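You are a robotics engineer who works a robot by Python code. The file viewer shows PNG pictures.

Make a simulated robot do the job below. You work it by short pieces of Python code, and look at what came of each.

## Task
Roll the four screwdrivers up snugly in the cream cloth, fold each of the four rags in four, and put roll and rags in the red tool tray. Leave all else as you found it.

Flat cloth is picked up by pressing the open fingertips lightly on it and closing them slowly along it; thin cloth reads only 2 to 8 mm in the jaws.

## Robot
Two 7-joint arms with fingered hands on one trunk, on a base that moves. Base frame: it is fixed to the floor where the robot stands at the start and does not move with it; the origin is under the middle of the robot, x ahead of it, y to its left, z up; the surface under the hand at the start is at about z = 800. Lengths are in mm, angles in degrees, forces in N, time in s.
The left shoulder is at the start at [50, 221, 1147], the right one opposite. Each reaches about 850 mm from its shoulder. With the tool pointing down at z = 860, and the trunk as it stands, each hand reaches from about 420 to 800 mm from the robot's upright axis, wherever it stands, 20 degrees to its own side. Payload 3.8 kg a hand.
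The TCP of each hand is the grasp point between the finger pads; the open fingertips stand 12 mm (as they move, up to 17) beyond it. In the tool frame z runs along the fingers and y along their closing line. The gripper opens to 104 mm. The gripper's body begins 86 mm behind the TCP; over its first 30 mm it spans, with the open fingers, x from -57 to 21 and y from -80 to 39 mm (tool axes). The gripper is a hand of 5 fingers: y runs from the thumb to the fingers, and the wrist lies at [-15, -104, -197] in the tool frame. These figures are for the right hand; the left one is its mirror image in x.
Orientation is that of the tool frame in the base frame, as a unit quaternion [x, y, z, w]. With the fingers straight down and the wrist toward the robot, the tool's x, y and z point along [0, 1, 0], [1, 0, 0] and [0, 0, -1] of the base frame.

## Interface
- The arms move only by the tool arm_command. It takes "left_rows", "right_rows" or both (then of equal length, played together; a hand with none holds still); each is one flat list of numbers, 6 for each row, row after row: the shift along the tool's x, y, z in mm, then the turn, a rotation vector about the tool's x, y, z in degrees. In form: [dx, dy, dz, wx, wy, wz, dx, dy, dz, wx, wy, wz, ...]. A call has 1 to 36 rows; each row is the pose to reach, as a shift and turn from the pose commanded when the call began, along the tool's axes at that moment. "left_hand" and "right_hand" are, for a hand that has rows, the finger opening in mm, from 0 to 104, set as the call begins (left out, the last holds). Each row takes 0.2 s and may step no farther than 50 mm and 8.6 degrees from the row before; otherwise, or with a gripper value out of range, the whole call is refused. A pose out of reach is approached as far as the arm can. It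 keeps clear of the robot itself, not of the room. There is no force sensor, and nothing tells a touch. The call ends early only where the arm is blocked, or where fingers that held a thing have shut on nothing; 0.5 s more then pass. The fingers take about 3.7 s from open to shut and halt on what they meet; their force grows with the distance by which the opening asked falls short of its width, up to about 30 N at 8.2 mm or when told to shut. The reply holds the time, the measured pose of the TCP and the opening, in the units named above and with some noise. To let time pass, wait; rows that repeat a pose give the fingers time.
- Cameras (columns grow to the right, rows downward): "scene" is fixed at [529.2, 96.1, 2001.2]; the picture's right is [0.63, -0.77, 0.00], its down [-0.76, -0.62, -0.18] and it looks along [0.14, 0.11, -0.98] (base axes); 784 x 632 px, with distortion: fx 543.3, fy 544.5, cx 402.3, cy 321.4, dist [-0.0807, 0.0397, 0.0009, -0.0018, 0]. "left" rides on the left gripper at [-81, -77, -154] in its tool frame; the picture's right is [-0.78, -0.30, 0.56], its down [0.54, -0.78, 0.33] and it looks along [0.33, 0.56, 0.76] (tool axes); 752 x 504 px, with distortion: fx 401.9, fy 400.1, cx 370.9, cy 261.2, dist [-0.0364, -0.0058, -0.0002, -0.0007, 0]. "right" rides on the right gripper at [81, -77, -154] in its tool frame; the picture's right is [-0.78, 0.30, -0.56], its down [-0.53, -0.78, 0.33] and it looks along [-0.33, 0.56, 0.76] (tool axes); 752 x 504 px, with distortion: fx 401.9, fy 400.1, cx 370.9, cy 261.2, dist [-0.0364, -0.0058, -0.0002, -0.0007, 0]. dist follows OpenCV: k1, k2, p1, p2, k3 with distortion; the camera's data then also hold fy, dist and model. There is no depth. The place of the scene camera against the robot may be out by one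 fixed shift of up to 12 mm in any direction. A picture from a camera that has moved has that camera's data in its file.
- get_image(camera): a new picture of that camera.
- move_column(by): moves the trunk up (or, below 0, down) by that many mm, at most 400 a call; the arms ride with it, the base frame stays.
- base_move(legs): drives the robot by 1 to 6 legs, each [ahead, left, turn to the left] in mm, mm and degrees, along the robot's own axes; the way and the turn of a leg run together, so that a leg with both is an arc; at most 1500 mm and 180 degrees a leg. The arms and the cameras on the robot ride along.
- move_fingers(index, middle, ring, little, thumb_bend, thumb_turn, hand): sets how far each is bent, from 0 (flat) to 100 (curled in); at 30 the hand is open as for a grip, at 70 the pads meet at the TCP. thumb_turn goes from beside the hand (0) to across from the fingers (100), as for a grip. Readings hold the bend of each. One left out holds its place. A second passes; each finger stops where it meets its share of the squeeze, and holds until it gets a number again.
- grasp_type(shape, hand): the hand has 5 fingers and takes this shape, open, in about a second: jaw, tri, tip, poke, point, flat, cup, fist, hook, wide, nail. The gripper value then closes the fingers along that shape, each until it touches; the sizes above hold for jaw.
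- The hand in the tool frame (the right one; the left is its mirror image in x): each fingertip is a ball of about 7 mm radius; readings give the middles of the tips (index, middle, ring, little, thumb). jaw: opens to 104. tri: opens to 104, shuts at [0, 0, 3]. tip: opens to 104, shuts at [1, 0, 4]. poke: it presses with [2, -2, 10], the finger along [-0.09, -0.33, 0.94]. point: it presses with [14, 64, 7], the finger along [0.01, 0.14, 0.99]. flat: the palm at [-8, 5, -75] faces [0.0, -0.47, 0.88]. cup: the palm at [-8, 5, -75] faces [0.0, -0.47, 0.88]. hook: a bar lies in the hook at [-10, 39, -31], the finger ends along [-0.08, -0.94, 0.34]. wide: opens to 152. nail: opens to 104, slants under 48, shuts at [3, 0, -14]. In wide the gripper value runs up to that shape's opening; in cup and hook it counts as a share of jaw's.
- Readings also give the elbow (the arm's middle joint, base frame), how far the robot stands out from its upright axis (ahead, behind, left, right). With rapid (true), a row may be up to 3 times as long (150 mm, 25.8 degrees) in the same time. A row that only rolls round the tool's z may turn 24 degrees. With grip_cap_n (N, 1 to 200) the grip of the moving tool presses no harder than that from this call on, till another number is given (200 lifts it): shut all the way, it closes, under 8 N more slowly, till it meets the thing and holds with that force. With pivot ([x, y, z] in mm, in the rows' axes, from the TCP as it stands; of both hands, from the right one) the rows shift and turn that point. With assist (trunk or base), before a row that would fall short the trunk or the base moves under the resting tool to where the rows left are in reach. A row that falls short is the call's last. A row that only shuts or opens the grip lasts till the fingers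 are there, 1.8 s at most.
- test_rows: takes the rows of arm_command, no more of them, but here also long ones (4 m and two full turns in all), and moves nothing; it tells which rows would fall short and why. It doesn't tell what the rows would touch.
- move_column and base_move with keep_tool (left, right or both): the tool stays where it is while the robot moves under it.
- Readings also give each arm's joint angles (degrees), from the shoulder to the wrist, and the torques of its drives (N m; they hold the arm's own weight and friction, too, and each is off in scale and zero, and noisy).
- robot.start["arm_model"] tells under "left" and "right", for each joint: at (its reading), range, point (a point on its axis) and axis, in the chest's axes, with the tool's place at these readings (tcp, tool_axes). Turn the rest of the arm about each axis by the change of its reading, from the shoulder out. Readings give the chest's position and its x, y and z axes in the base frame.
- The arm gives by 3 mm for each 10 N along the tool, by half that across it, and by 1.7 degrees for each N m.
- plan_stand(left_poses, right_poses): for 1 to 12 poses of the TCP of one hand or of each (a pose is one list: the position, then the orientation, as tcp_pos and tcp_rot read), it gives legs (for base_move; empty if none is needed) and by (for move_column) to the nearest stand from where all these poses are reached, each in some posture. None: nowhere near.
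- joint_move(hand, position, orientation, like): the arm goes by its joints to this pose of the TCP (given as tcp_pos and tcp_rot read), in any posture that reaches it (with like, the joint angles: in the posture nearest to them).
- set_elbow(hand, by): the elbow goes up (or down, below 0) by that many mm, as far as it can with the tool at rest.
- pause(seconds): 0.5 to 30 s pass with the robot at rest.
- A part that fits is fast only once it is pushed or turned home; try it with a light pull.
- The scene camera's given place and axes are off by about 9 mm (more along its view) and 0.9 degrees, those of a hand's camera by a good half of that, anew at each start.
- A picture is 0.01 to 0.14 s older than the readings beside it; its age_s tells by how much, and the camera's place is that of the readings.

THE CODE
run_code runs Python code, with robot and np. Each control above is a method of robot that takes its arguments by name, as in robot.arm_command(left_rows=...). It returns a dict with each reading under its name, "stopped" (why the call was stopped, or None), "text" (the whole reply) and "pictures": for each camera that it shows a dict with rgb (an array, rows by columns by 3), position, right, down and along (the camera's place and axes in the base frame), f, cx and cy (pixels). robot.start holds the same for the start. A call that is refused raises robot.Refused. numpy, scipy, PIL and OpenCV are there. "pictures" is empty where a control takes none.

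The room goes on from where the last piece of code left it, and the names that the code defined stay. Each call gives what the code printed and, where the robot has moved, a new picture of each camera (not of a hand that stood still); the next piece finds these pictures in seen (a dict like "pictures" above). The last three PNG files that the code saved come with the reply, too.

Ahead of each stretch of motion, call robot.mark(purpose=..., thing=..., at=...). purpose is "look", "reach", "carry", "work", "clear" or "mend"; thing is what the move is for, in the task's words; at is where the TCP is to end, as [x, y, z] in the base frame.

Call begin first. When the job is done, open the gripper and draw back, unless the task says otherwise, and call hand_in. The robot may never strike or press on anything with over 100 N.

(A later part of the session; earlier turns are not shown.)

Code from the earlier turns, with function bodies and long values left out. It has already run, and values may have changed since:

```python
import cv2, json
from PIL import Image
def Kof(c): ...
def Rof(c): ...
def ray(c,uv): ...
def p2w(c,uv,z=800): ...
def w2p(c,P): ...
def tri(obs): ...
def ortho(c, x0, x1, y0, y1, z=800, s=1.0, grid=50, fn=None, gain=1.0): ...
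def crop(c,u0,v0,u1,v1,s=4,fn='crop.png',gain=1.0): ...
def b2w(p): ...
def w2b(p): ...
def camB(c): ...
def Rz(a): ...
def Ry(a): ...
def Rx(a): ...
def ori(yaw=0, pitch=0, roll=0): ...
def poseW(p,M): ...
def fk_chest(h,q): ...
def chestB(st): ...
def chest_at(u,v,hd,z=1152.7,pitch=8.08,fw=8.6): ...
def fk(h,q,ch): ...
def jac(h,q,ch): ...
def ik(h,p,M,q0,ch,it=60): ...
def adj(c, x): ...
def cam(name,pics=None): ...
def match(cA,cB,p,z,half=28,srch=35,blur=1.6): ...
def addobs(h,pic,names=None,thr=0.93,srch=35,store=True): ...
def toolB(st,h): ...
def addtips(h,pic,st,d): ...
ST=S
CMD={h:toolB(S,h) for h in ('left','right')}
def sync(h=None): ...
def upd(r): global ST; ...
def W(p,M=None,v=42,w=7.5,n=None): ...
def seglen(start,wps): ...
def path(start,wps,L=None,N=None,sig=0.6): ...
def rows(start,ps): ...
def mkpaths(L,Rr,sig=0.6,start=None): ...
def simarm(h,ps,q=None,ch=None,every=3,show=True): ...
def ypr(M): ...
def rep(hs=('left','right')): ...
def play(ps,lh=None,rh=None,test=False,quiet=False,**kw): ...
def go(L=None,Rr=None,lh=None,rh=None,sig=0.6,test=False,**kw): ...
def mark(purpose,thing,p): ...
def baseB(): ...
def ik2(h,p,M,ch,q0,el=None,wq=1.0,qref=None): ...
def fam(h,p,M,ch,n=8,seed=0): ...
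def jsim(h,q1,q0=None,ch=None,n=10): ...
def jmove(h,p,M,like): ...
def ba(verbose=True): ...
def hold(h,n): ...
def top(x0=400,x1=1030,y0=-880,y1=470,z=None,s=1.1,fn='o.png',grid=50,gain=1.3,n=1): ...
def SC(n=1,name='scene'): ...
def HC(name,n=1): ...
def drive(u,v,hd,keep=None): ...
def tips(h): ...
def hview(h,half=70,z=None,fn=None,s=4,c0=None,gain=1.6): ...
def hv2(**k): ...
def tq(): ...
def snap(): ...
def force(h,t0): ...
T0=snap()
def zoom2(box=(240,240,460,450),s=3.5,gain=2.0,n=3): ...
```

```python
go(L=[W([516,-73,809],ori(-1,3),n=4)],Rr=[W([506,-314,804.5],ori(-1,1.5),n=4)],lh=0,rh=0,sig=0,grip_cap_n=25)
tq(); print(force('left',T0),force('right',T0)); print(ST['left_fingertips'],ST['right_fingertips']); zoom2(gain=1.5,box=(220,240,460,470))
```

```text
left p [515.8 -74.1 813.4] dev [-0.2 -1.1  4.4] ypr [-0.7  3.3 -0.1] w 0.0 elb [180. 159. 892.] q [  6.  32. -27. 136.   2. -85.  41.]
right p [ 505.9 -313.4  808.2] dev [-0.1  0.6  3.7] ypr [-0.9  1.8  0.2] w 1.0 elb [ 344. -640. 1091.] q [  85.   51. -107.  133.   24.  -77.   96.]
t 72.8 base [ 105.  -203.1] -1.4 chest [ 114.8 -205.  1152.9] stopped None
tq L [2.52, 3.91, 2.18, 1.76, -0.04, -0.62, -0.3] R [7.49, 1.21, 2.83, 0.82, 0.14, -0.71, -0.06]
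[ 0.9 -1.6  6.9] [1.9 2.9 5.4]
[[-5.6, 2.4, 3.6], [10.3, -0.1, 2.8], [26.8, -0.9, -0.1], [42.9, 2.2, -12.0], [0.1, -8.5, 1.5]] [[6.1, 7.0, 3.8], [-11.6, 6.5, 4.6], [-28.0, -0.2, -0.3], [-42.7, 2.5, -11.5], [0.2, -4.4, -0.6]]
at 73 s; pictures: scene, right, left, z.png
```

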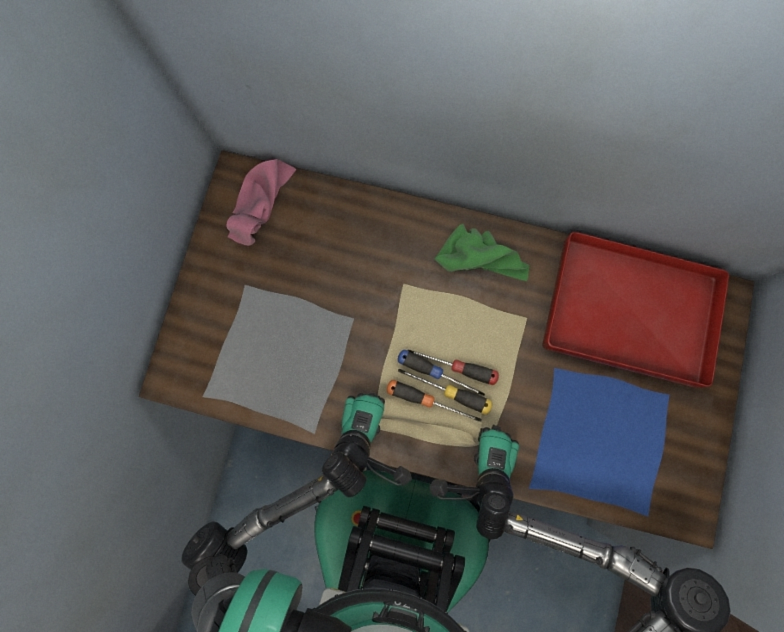

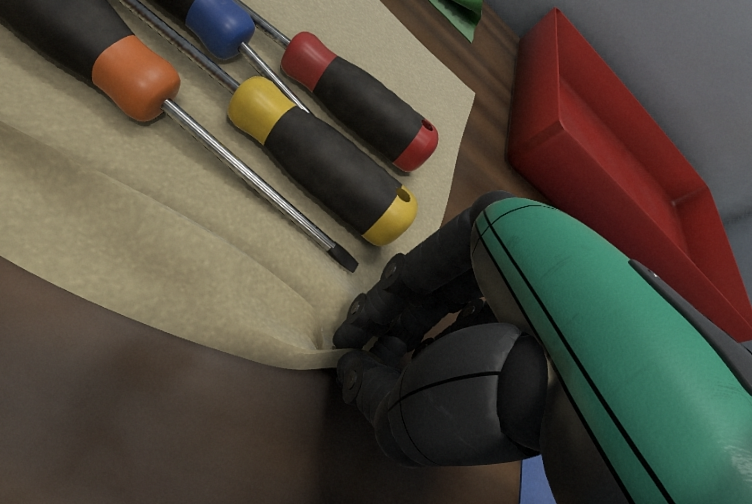

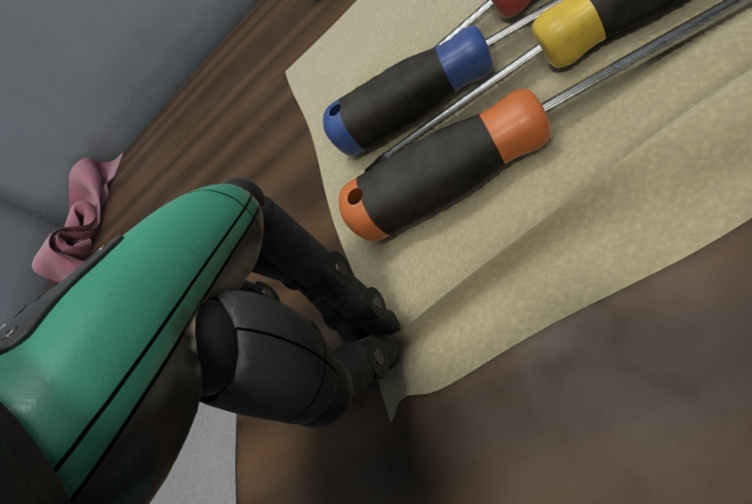

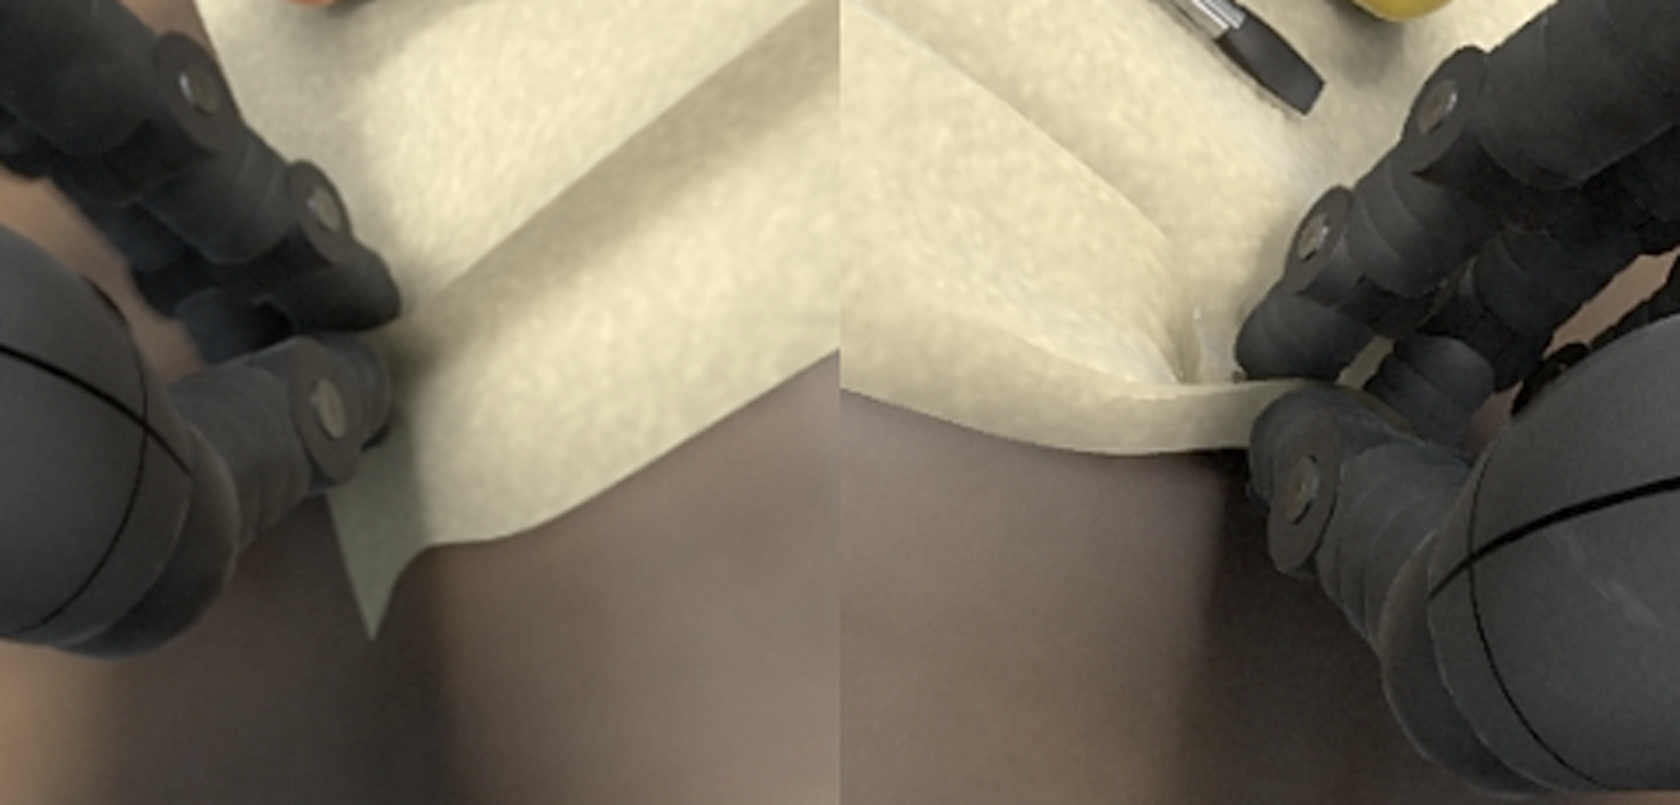

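```python
mark('work','cream cloth',[530,-73,845])
go(L=[W([518,-73,822],v=7),W([530,-73,845],ori(-1,0),v=12)],Rr=[W([508,-314,817],v=7),W([520,-314,840],ori(-1,0),v=12)],sig=0.3)
tq(); print(ST['left_fingertips'],ST['right_fingertips']); zoom2(gain=1.5,box=(220,240,460,470))
```

```text
left p [529.8 -74.2 845.8] dev [-0.2 -1.2  0.8] ypr [-0.8  0.3  0. ] w 0.0 elb [215. 145. 889.] q [ 13.  29. -25. 135.   8. -94.  38.]
right p [ 520.5 -314.8  839.7] dev [ 0.5 -0.8 -0.3] ypr [-0.9  0.1  0.3] w 0.0 elb [ 346. -643. 1110.] q [  90.   52. -104.  133.   34.  -77.   92.]
t 74.4 base [ 105.  -203.1] -1.4 chest [ 116.5 -205.5 1152.2] stopped None
tq L [6.71, 3.04, 4.63, 4.47, -0.45, 0.67, -0.16] R [9.58, -0.04, 6.16, 1.22, -0.96, -0.09, 0.08]
[[-6.9, 3.3, 4.9], [8.8, -0.9, 3.6], [26.8, -0.9, -0.1], [42.9, 2.2, -12.0], [-1.6, -7.4, 1.7]] [[7.0, 5.3, 5.0], [-9.7, 5.3, 4.3], [-28.0, -0.2, -0.3], [-43.0, 2.3, -12.1], [-0.3, -3.6, 0.8]]
at 75 s; pictures: scene, right, left, z.png
```

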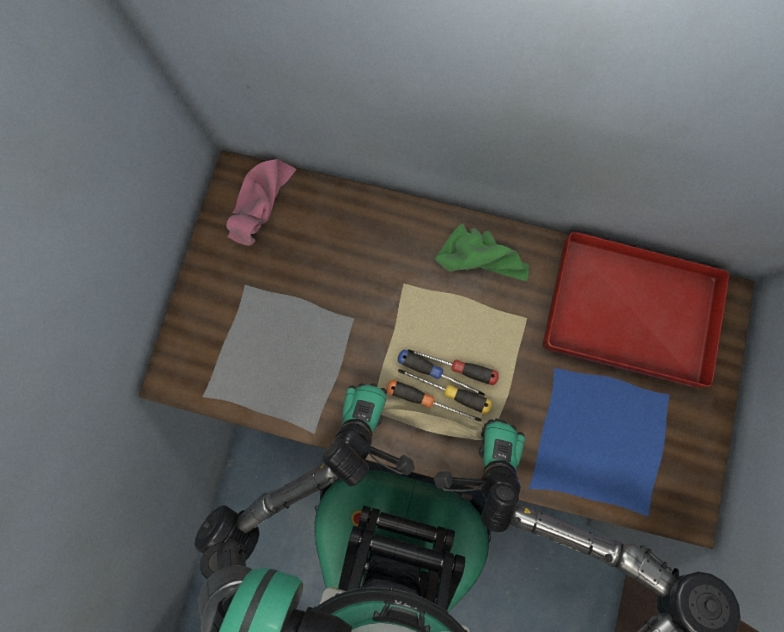

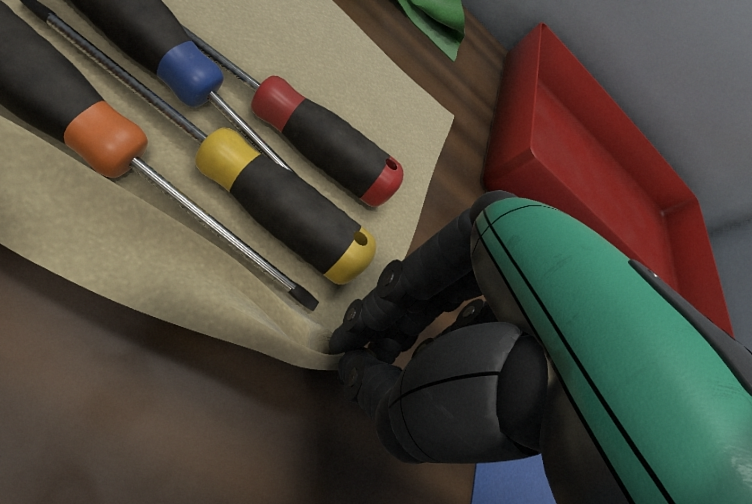

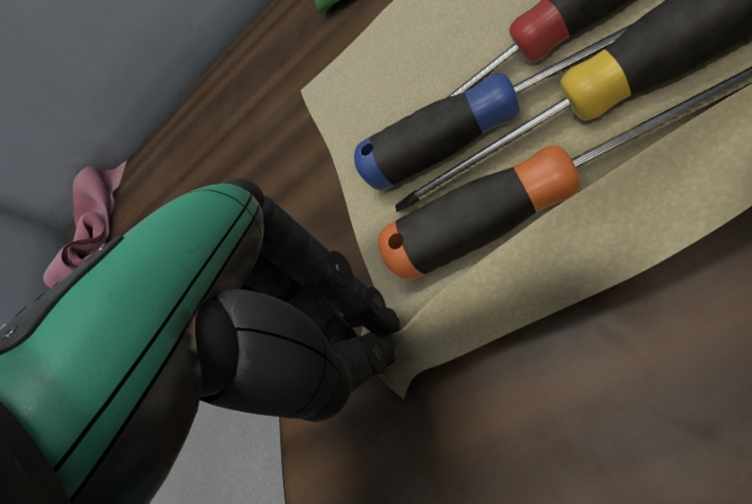

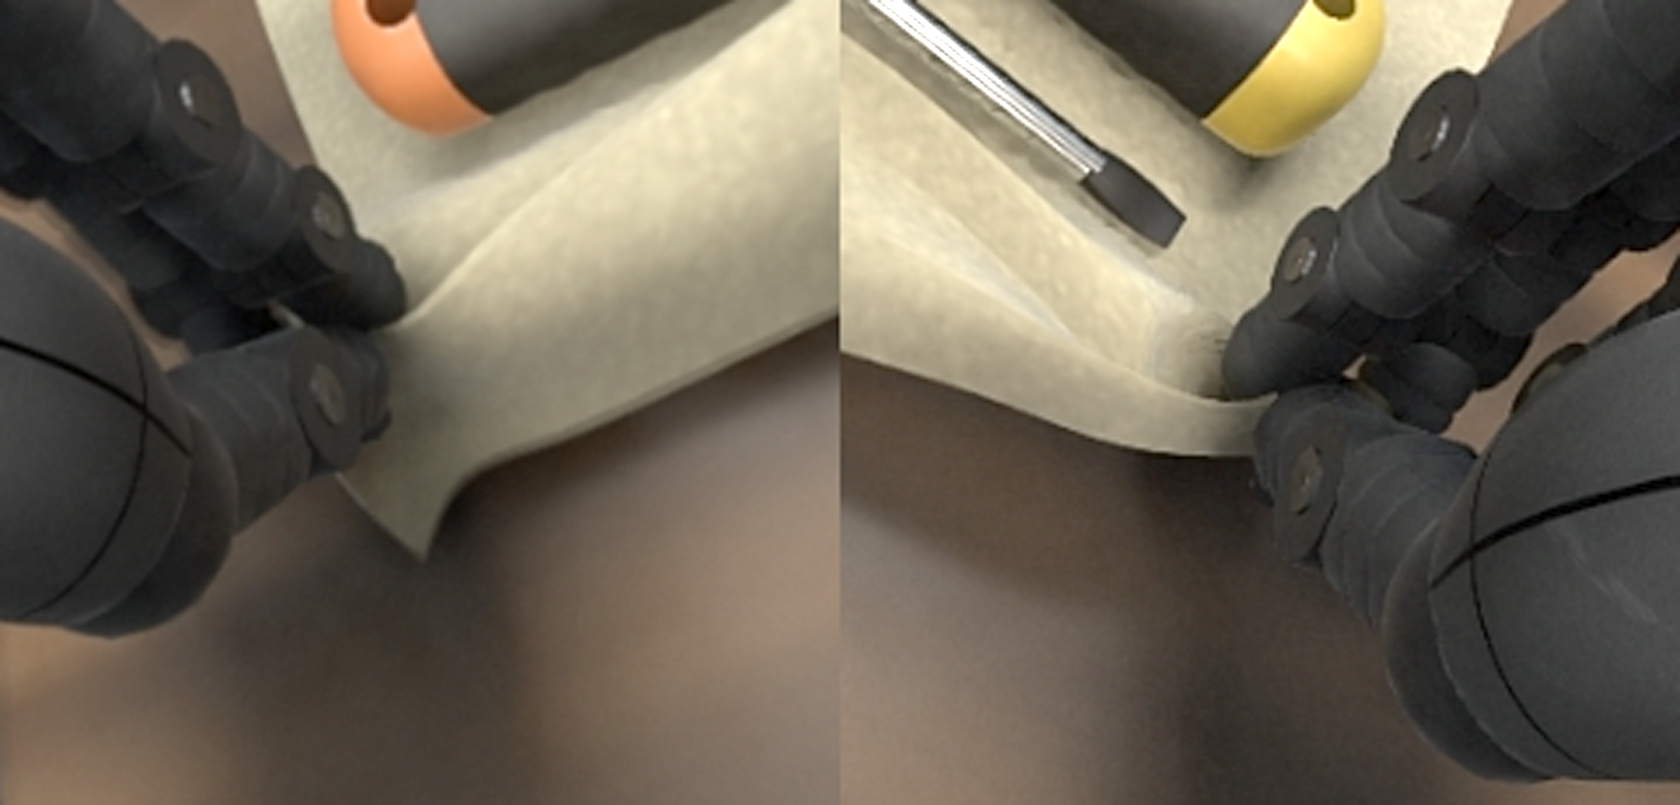

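```python
go(L=[W([560,-73,867],ori(-1,-4),v=12),W([603,-73,872],ori(-1,-8),v=12)],Rr=[W([550,-314,862],ori(-1,-4),v=12),W([595,-314,867],ori(-1,-8),v=12)])
tq(); print(ST['left_fingertips'],ST['right_fingertips']); top(420,850,-400,0,z=815,s=2,grid=25)
```

```text
left p [603.1 -74.2 871.7] dev [ 0.1 -1.2 -0.3] ypr [-1.  -7.5 -0.1] w 0.0 elb [300. 107. 907.] q [  32.   22.  -24.  117.   18. -102.   31.]
right p [ 595.4 -314.9  867. ] dev [ 0.4 -0.9  0. ] ypr [-0.9 -7.8  0.4] w 0.0 elb [ 370. -620. 1128.] q [ 94.  45. -98. 114.  54. -72.  76.]
t 77.2 base [ 105.  -203.1] -1.4 chest [ 115.9 -205.3 1153.3] stopped None
tq L [11.0, 2.05, 5.28, 4.42, -0.37, 0.65, -0.13] R [12.72, 0.43, 7.52, 0.5, -0.83, 0.11, 0.06]
[[-6.9, 3.3, 4.9], [12.4, -2.8, 3.4], [26.8, -0.9, -0.1], [42.9, 2.2, -12.0], [-1.6, -7.4, 1.7]] [[7.0, 5.3, 5.0], [-9.6, 5.1, 4.9], [-28.0, -0.2, -0.3], [-43.0, 2.3, -12.1], [-0.3, -3.6, 0.8]]
at 77 s; pictures: scene, right, left, o.png
```

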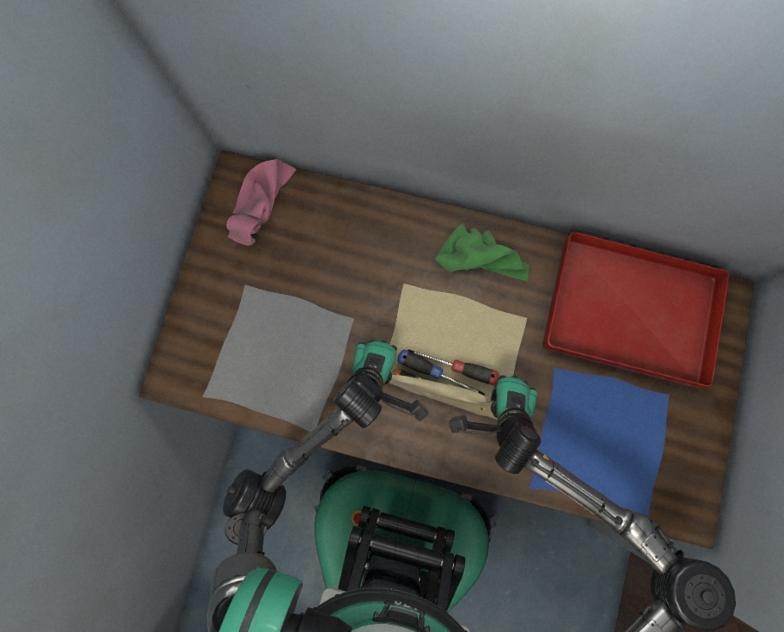

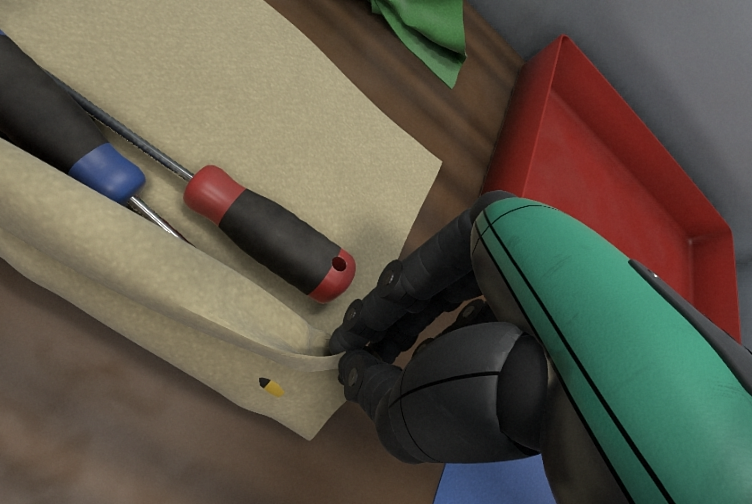

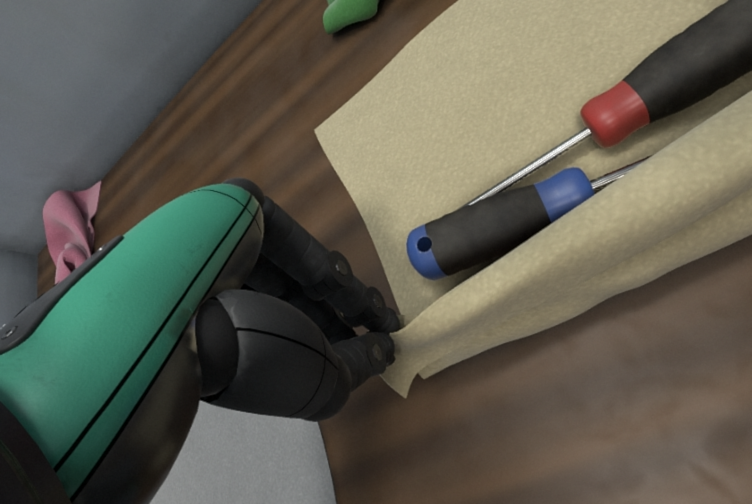

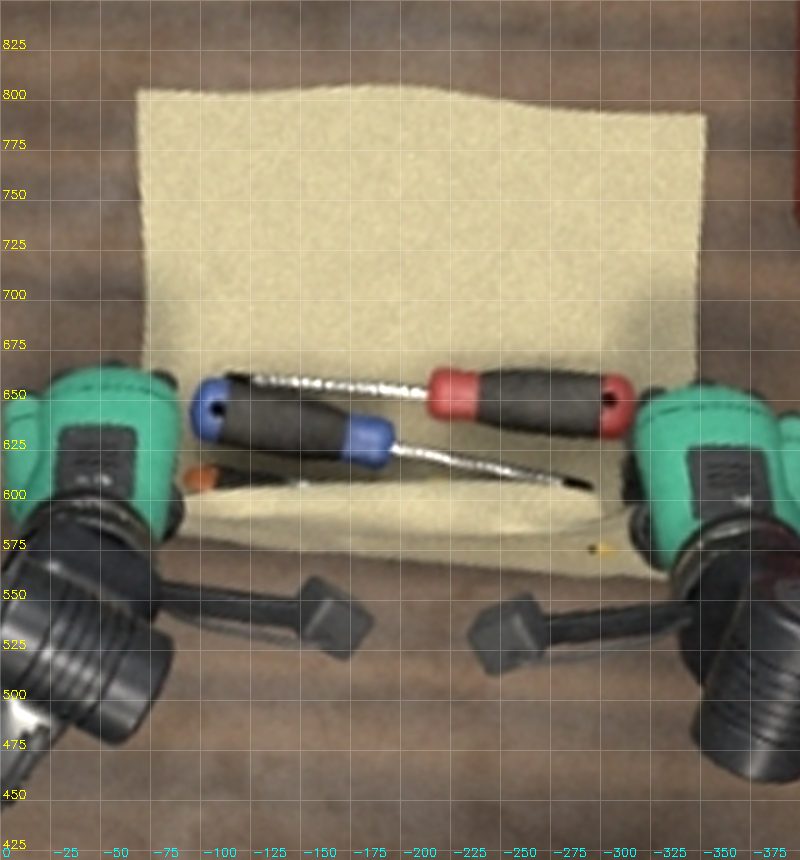

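```python
go(L=[W([635,-73,869],ori(-1,-12),v=11),W([660,-73,858],ori(-1,-15),v=11)],Rr=[W([628,-315,865],ori(-1,-12),v=11),W([654,-316,855],ori(-1,-15),v=11)])
tq(); print(ST['left_fingertips'],ST['right_fingertips']); top(420,850,-400,0,z=815,s=2,grid=25)
```

```text
left p [660.2 -73.7 858. ] dev [ 0.2 -0.7  0. ] ypr [ -1.2 -14.5  -0.2] w 0.0 elb [348.  82. 931.] q [  43.   17.  -24.   96.   20. -100.   26.]
right p [ 654.2 -317.4  855.1] dev [ 0.2 -1.4  0.1] ypr [ -1.1 -14.6  -0.1] w 0.0 elb [ 397. -584. 1124.] q [ 94.  36. -96.  94.  66. -70.  62.]
t 79.1 base [ 105.  -203.1] -1.4 chest [ 116.4 -205.4 1152.8] stopped None
tq L [13.79, 1.38, 5.2, 4.68, -0.33, 0.59, -0.15] R [14.02, 0.42, 7.51, 0.28, -0.64, 0.19, 0.1]
[[-6.9, 3.3, 4.9], [12.4, -2.8, 3.4], [26.8, -0.9, -0.1], [42.9, 2.2, -12.0], [-1.0, -5.2, 1.4]] [[8.1, 4.3, 5.3], [-8.0, 5.7, 4.7], [-28.0, -0.2, -0.3], [-43.0, 2.3, -12.1], [0.6, -3.3, 1.0]]
at 79 s; pictures: scene, right, left, o.png
```

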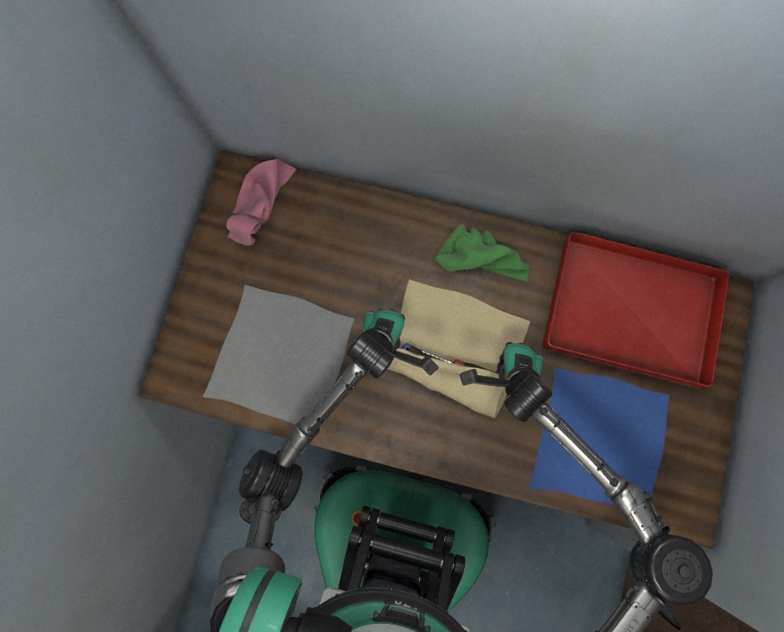

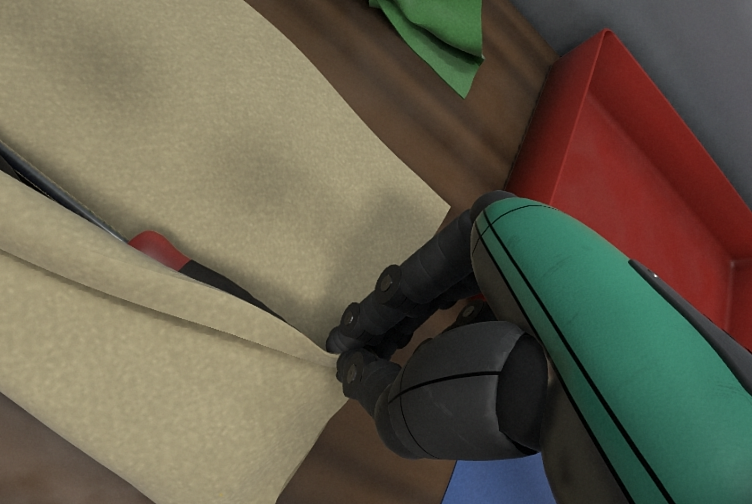

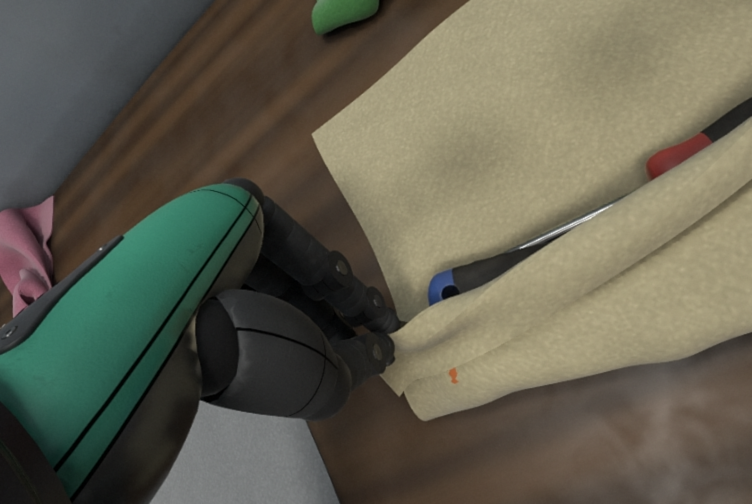

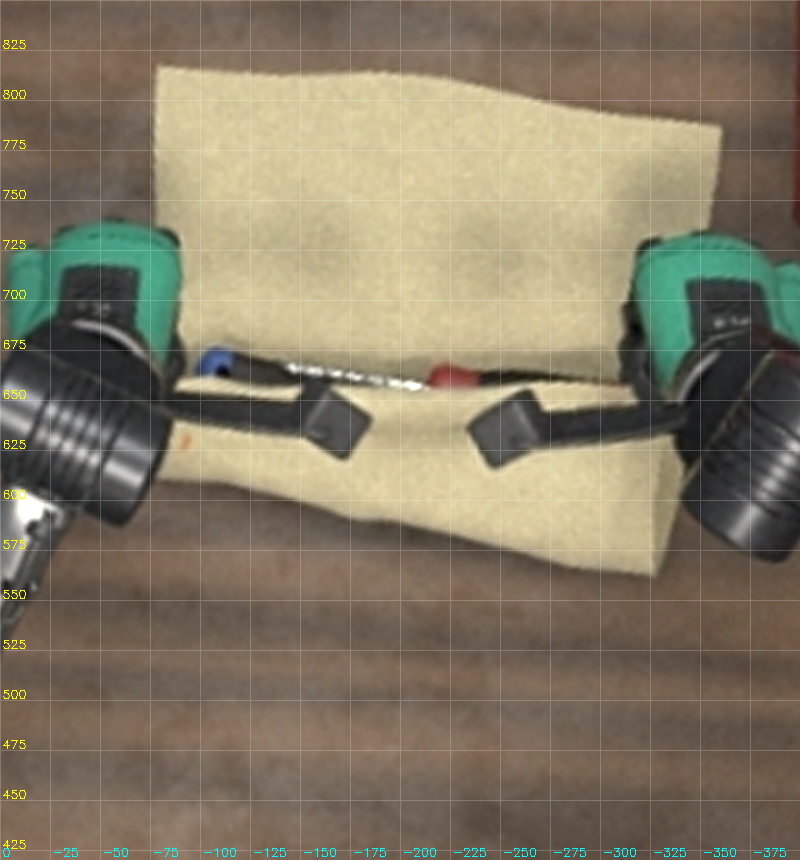

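```python
go(L=[W([668,-73,853],ori(-1,-15),v=11)],Rr=[W([700,-317,852],ori(-1,-15),v=11)])
tq(); print(ST['left_fingertips'],ST['right_fingertips']); top(420,850,-400,0,z=815,s=2,grid=25)
```

```text
left p [668.2 -73.9 852.7] dev [ 0.2 -0.9 -0.3] ypr [ -1.  -15.1   0.2] w 0.0 elb [352.  78. 934.] q [  44.   16.  -25.   93.   20. -100.   25.]
right p [ 700.1 -317.6  851.7] dev [ 0.1 -0.6 -0.3] ypr [ -1.  -14.9   0.2] w 0.0 elb [ 413. -556. 1118.] q [ 92.  30. -94.  80.  68. -68.  54.]
t 80.7 base [ 105.  -203.1] -1.4 chest [ 116.5 -205.3 1152.8] stopped None
tq L [14.73, 0.65, 5.15, 4.65, -0.26, 0.47, -0.15] R [15.53, 0.22, 7.45, 0.05, -0.73, 0.35, 0.09]
[[-6.9, 3.3, 4.9], [12.4, -2.8, 3.4], [26.8, -0.9, -0.1], [42.9, 2.2, -12.0], [-1.0, -5.2, 1.4]] [[6.7, 4.6, 4.7], [-9.4, 3.8, 4.5], [-28.0, -0.2, -0.3], [-43.0, 2.3, -12.1], [0.2, -2.8, 1.1]]
at 81 s; pictures: scene, right, left, o.png
```

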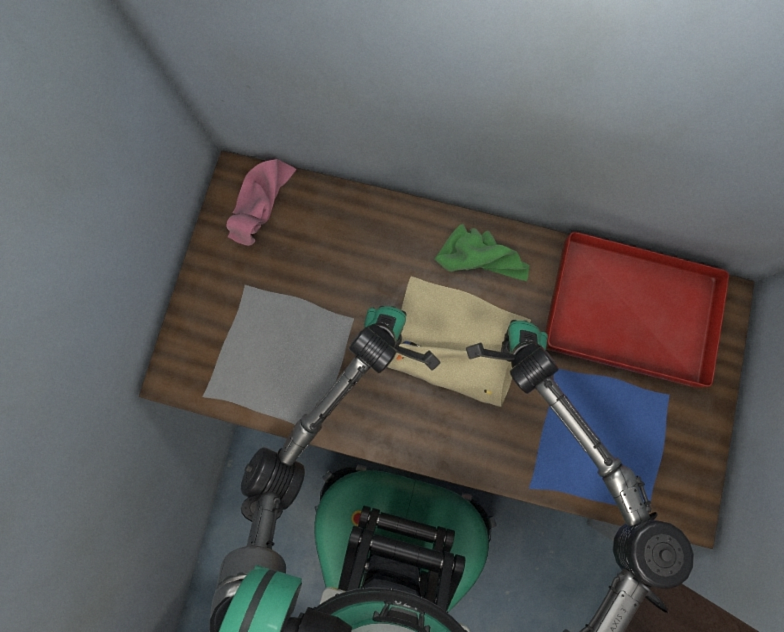

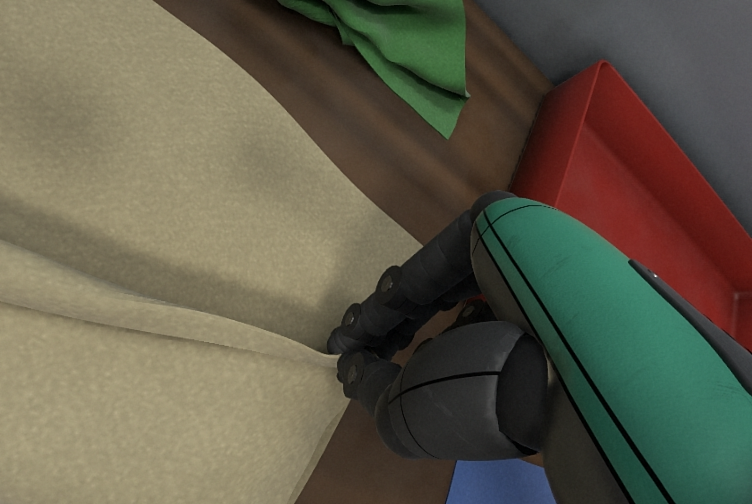

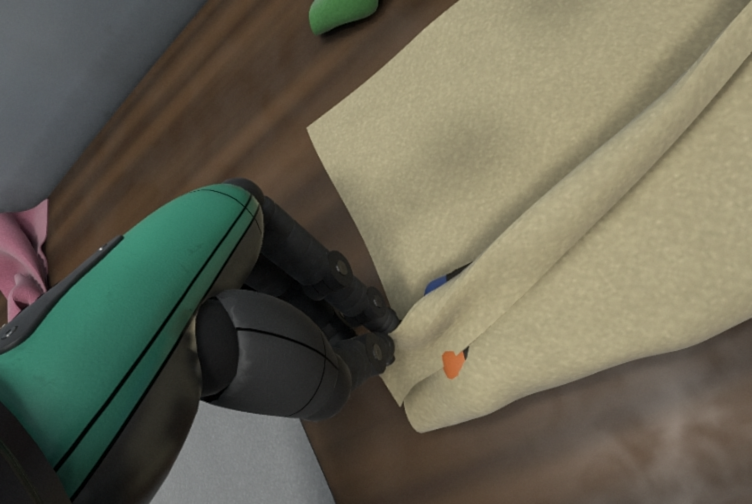

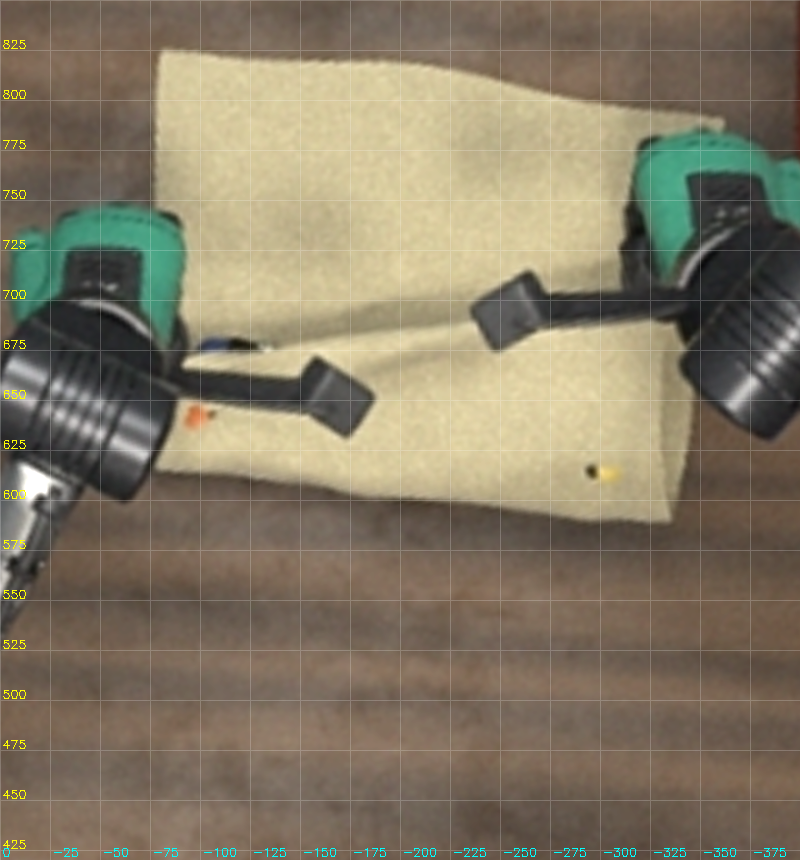

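```python
go(L=[W([674,-75,847],ori(-3,-15),v=8),W([678,-76,840],ori(-3,-15),v=8)],Rr=[W([700,-317,835],ori(-3,-15),v=9),W([692,-317,818],ori(-3,-15),v=9)],quiet=True)
go(L=[W([682,-76,842],ori(-3,-10),n=5),W([700,-80,868],ori(-4,-5),n=3)],Rr=[W([698,-317,824],ori(-3,-10),n=5),W([712,-319,862],ori(-4,-5),n=3)],lh=30,rh=30,sig=0.4)
top(420,850,-400,0,z=815,s=2,grid=25)
```

```text
left p [700.8 -81.  868.2] dev [ 0.8 -1.   0.2] ypr [-3.9 -5.2  0.2] w 30.0 elb [353.  80. 935.] q [ 44.  16. -26.  94.  18. -91.  24.]
right p [ 711.9 -320.   861.7] dev [-0.1 -1.  -0.3] ypr [-4.1 -5.   0.2] w 30.2 elb [ 406. -570. 1120.] q [ 93.  34. -96.  87.  57. -65.  66.]
t 84.4 base [ 105.  -203.1] -1.4 chest [ 116.5 -205.5 1152.7] stopped None
at 84 s; pictures: scene, right, left, o.png
```

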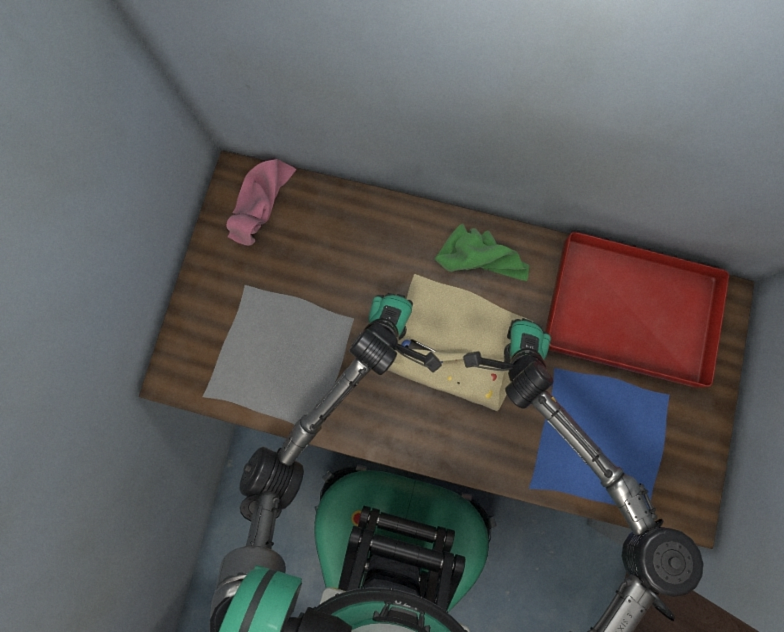

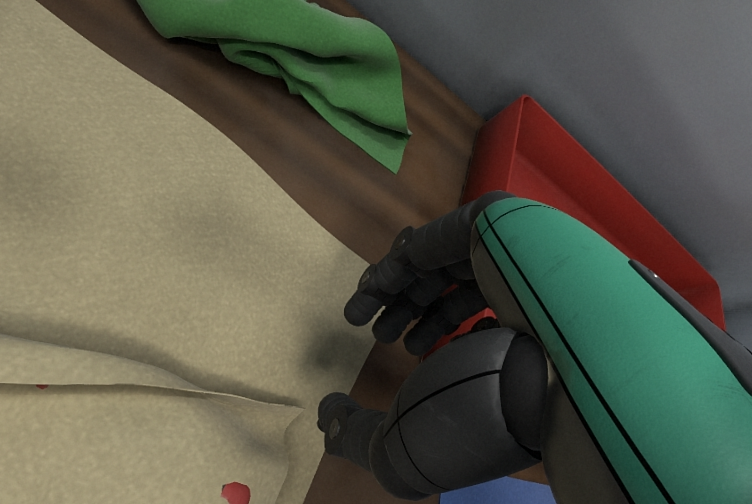

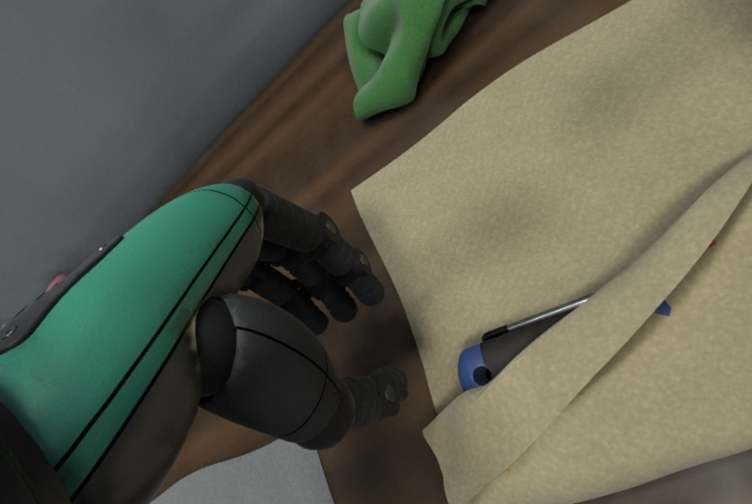

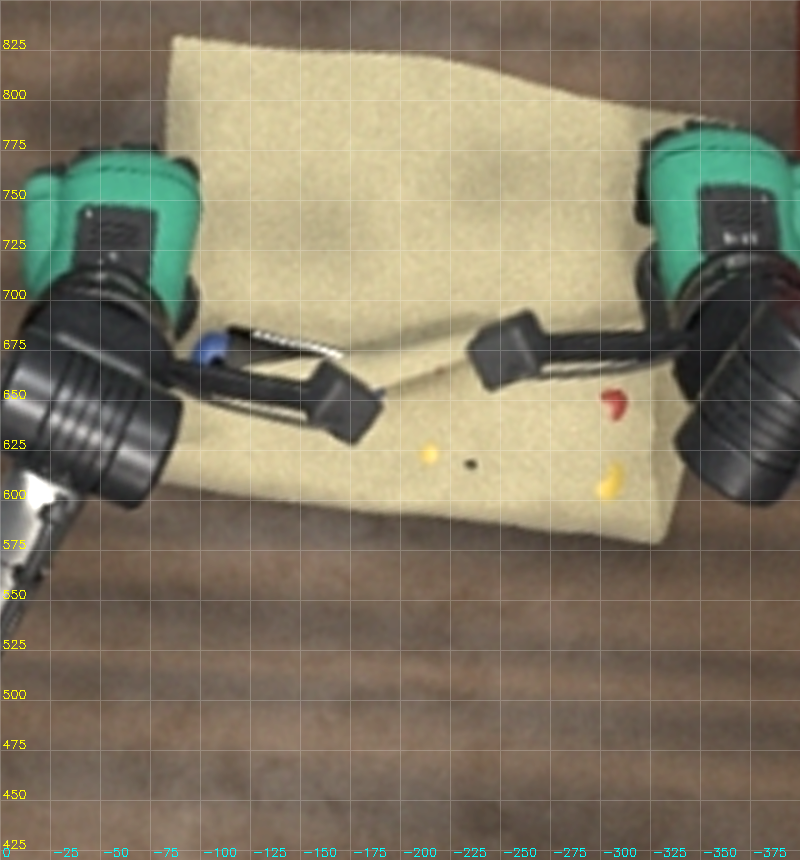

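```python
def big(name,box=None,s=2,gain=1.4,n=3,fn=None):
    im=SC(n,name)['rgb']
    if box: im=im[box[1]:box[3],box[0]:box[2]]
    im=cv2.resize(im,None,fx=s,fy=s,interpolation=cv2.INTER_CUBIC)
    im=(255*np.clip(im/255.*gain,0,1)).astype(np.uint8); Image.fromarray(im).save(fn or name+'.png')
big('left',(330,150,752,504),s=3,gain=1.3);big('right',(0,200,420,504),s=3,gain=1.3);big('scene',(370,260,560,425),s=6,gain=1.2,n=5)
```

```text
at 84 s; pictures: left.png, right.png, scene.png
```

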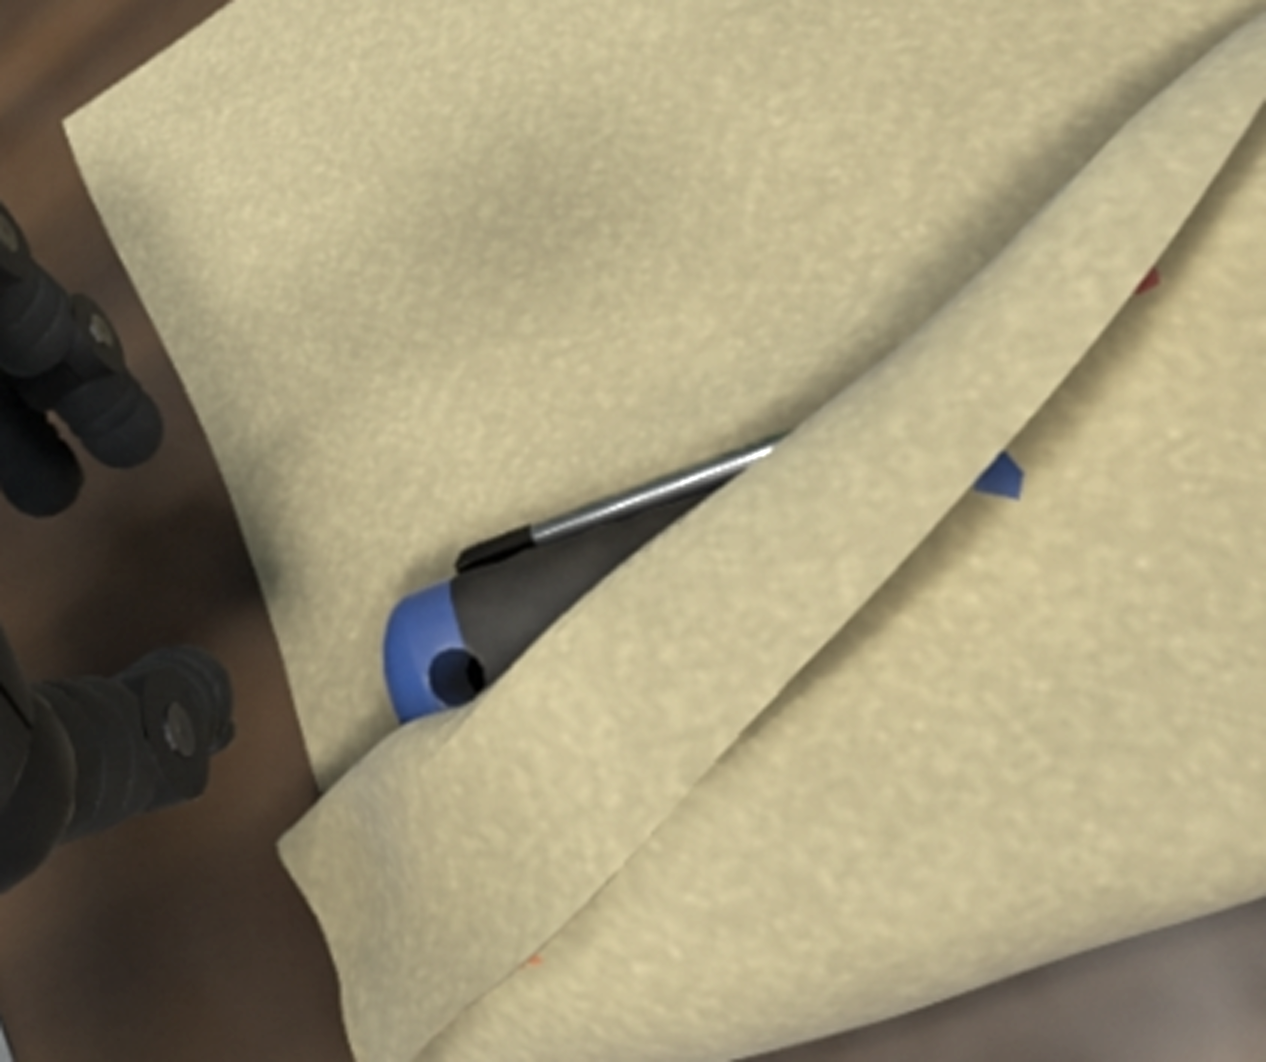

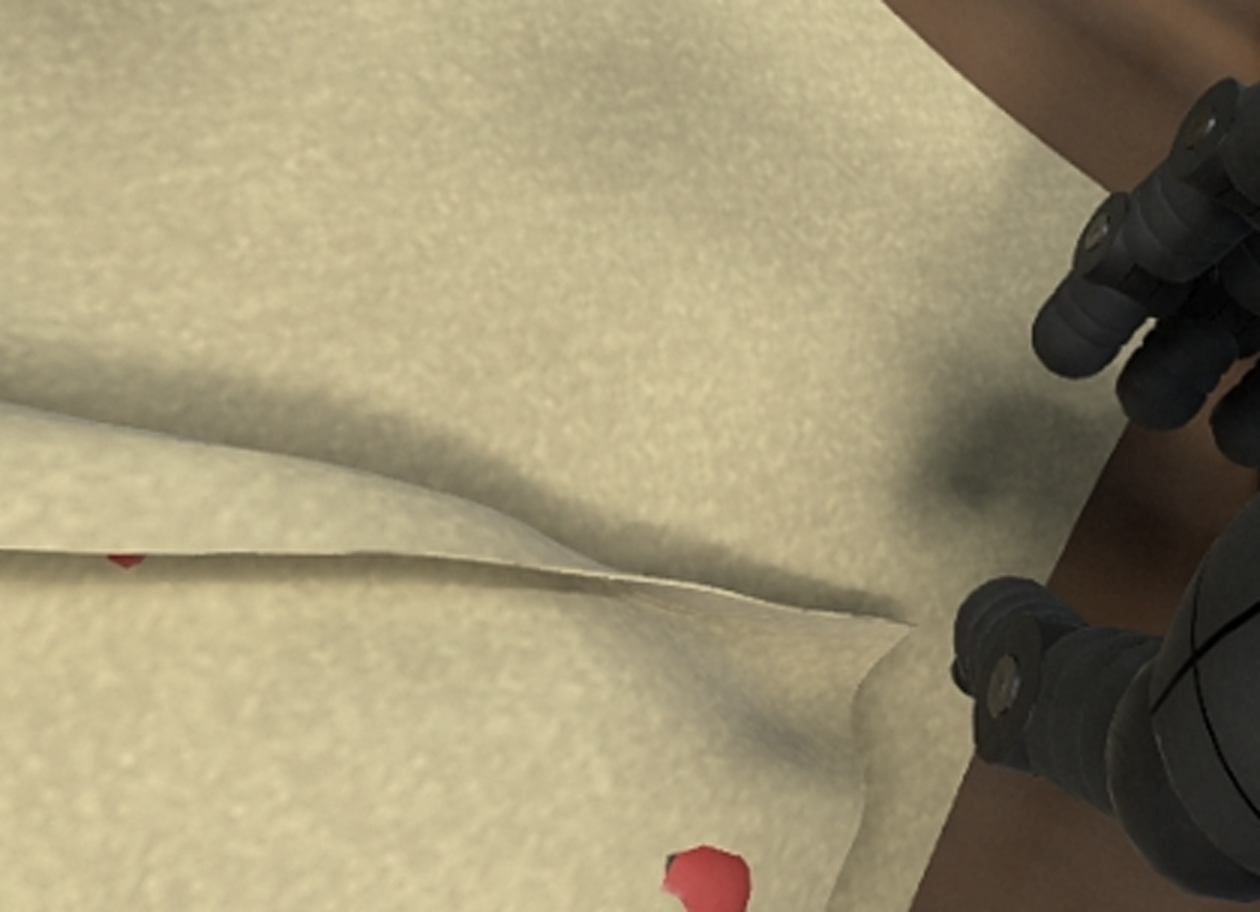

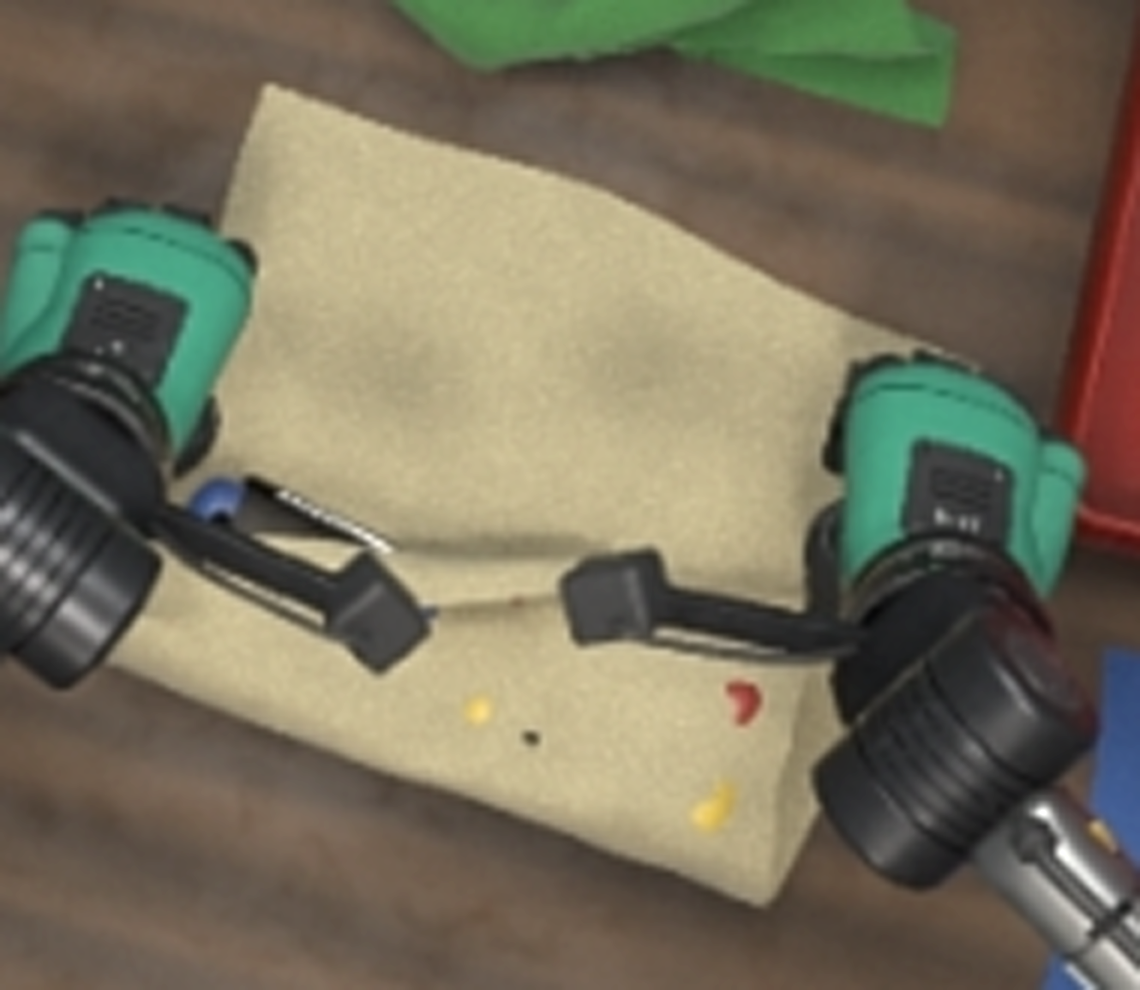

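```python
mark('mend','cream cloth',[720,-138,842])
wl=[W([645,-122,878],ori(-6,12),v=30),W([628,-130,857],ori(-8,20),v=16),W([670,-135,855.5],v=12),W([706,-139,853],v=12),W([722,-141,838],v=10),W([745,-135,850],ori(-10,12),v=14)]
wr=[W([770,-322,835],ori(-3,0.5))]
ps=mkpaths(wl,None); simarm('left',ps['left']); play(ps,test=True)
pr=path(CMD['right'],[W([770,-322,840],ori(-3,0.5),v=14)]); ps['right']=pr+[pr[-1]]*(len(ps['left'])-len(pr))
play(ps,rh=50)
top(420,850,-400,0,z=815,s=2,grid=25)
```

```text
left 0 [686.8 -90.1 870.4] q [ 40.  18. -26. 101.  16. -89.  26.] err 0.0 0.0 elb [336.  87. 923.] wr [ 587.  -67. 1069.]
left 3 [ 635.2 -126.8  865.1] q [ 23.  23. -31. 121.  -0. -74.  34.] err 0.0 0.0 elb [260. 111. 888.] wr [ 481.  -92. 1024.]
left 6 [ 655.4 -133.3  856. ] q [ 24.  22. -32. 117.  -2. -68.  35.] err 0.2 0.0 elb [262. 107. 888.] wr [ 493.  -95. 1006.]
left 9 [ 690.5 -137.3  854.1] q [ 29.  20. -32. 109.  -1. -65.  34.] err 0.2 0.0 elb [286.  94. 894.] wr [ 528.  -99. 1004.]
left 12 [ 718.2 -140.3  842.5] q [ 32.  18. -33. 101.   0. -62.  33.] err 0.1 0.0 elb [302.  84. 899.] wr [ 557. -102.  993.]
left 15 [ 745. -135.  850.] q [ 42.  16. -32.  91.  11. -67.  26.] err 0.0 0.0 elb [342.  74. 924.] wr [ 607.  -95. 1021.]
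16 rows: every row is in reach
left fingertips at the last pose, as now bent (base frame): [[755.0, 195.0, 851.0], [751.0, 211.0, 851.0], [746.0, 228.0, 855.0], [741.0, 242.0, 868.0], [711.0, 189.0, 843.0]]
left p [ 745.8 -135.7  850.4] dev [ 0.8 -0.7  0.4] ypr [-10.   12.1   0.1] w 30.0 elb [342.  73. 924.] q [ 42.  16. -32.  91.  11. -67.  26.]
right p [ 770.4 -323.3  839.7] dev [ 0.4 -1.3 -0.3] ypr [-3.   0.5  0.2] w 49.8 elb [ 417. -541. 1107.] q [ 90.  27. -97.  73.  53. -56.  62.]
t 88.2 base [ 105.  -203.1] -1.4 chest [ 116.3 -205.4 1153. ] stopped None
at 88 s; pictures: scene, right, left, o.png
```

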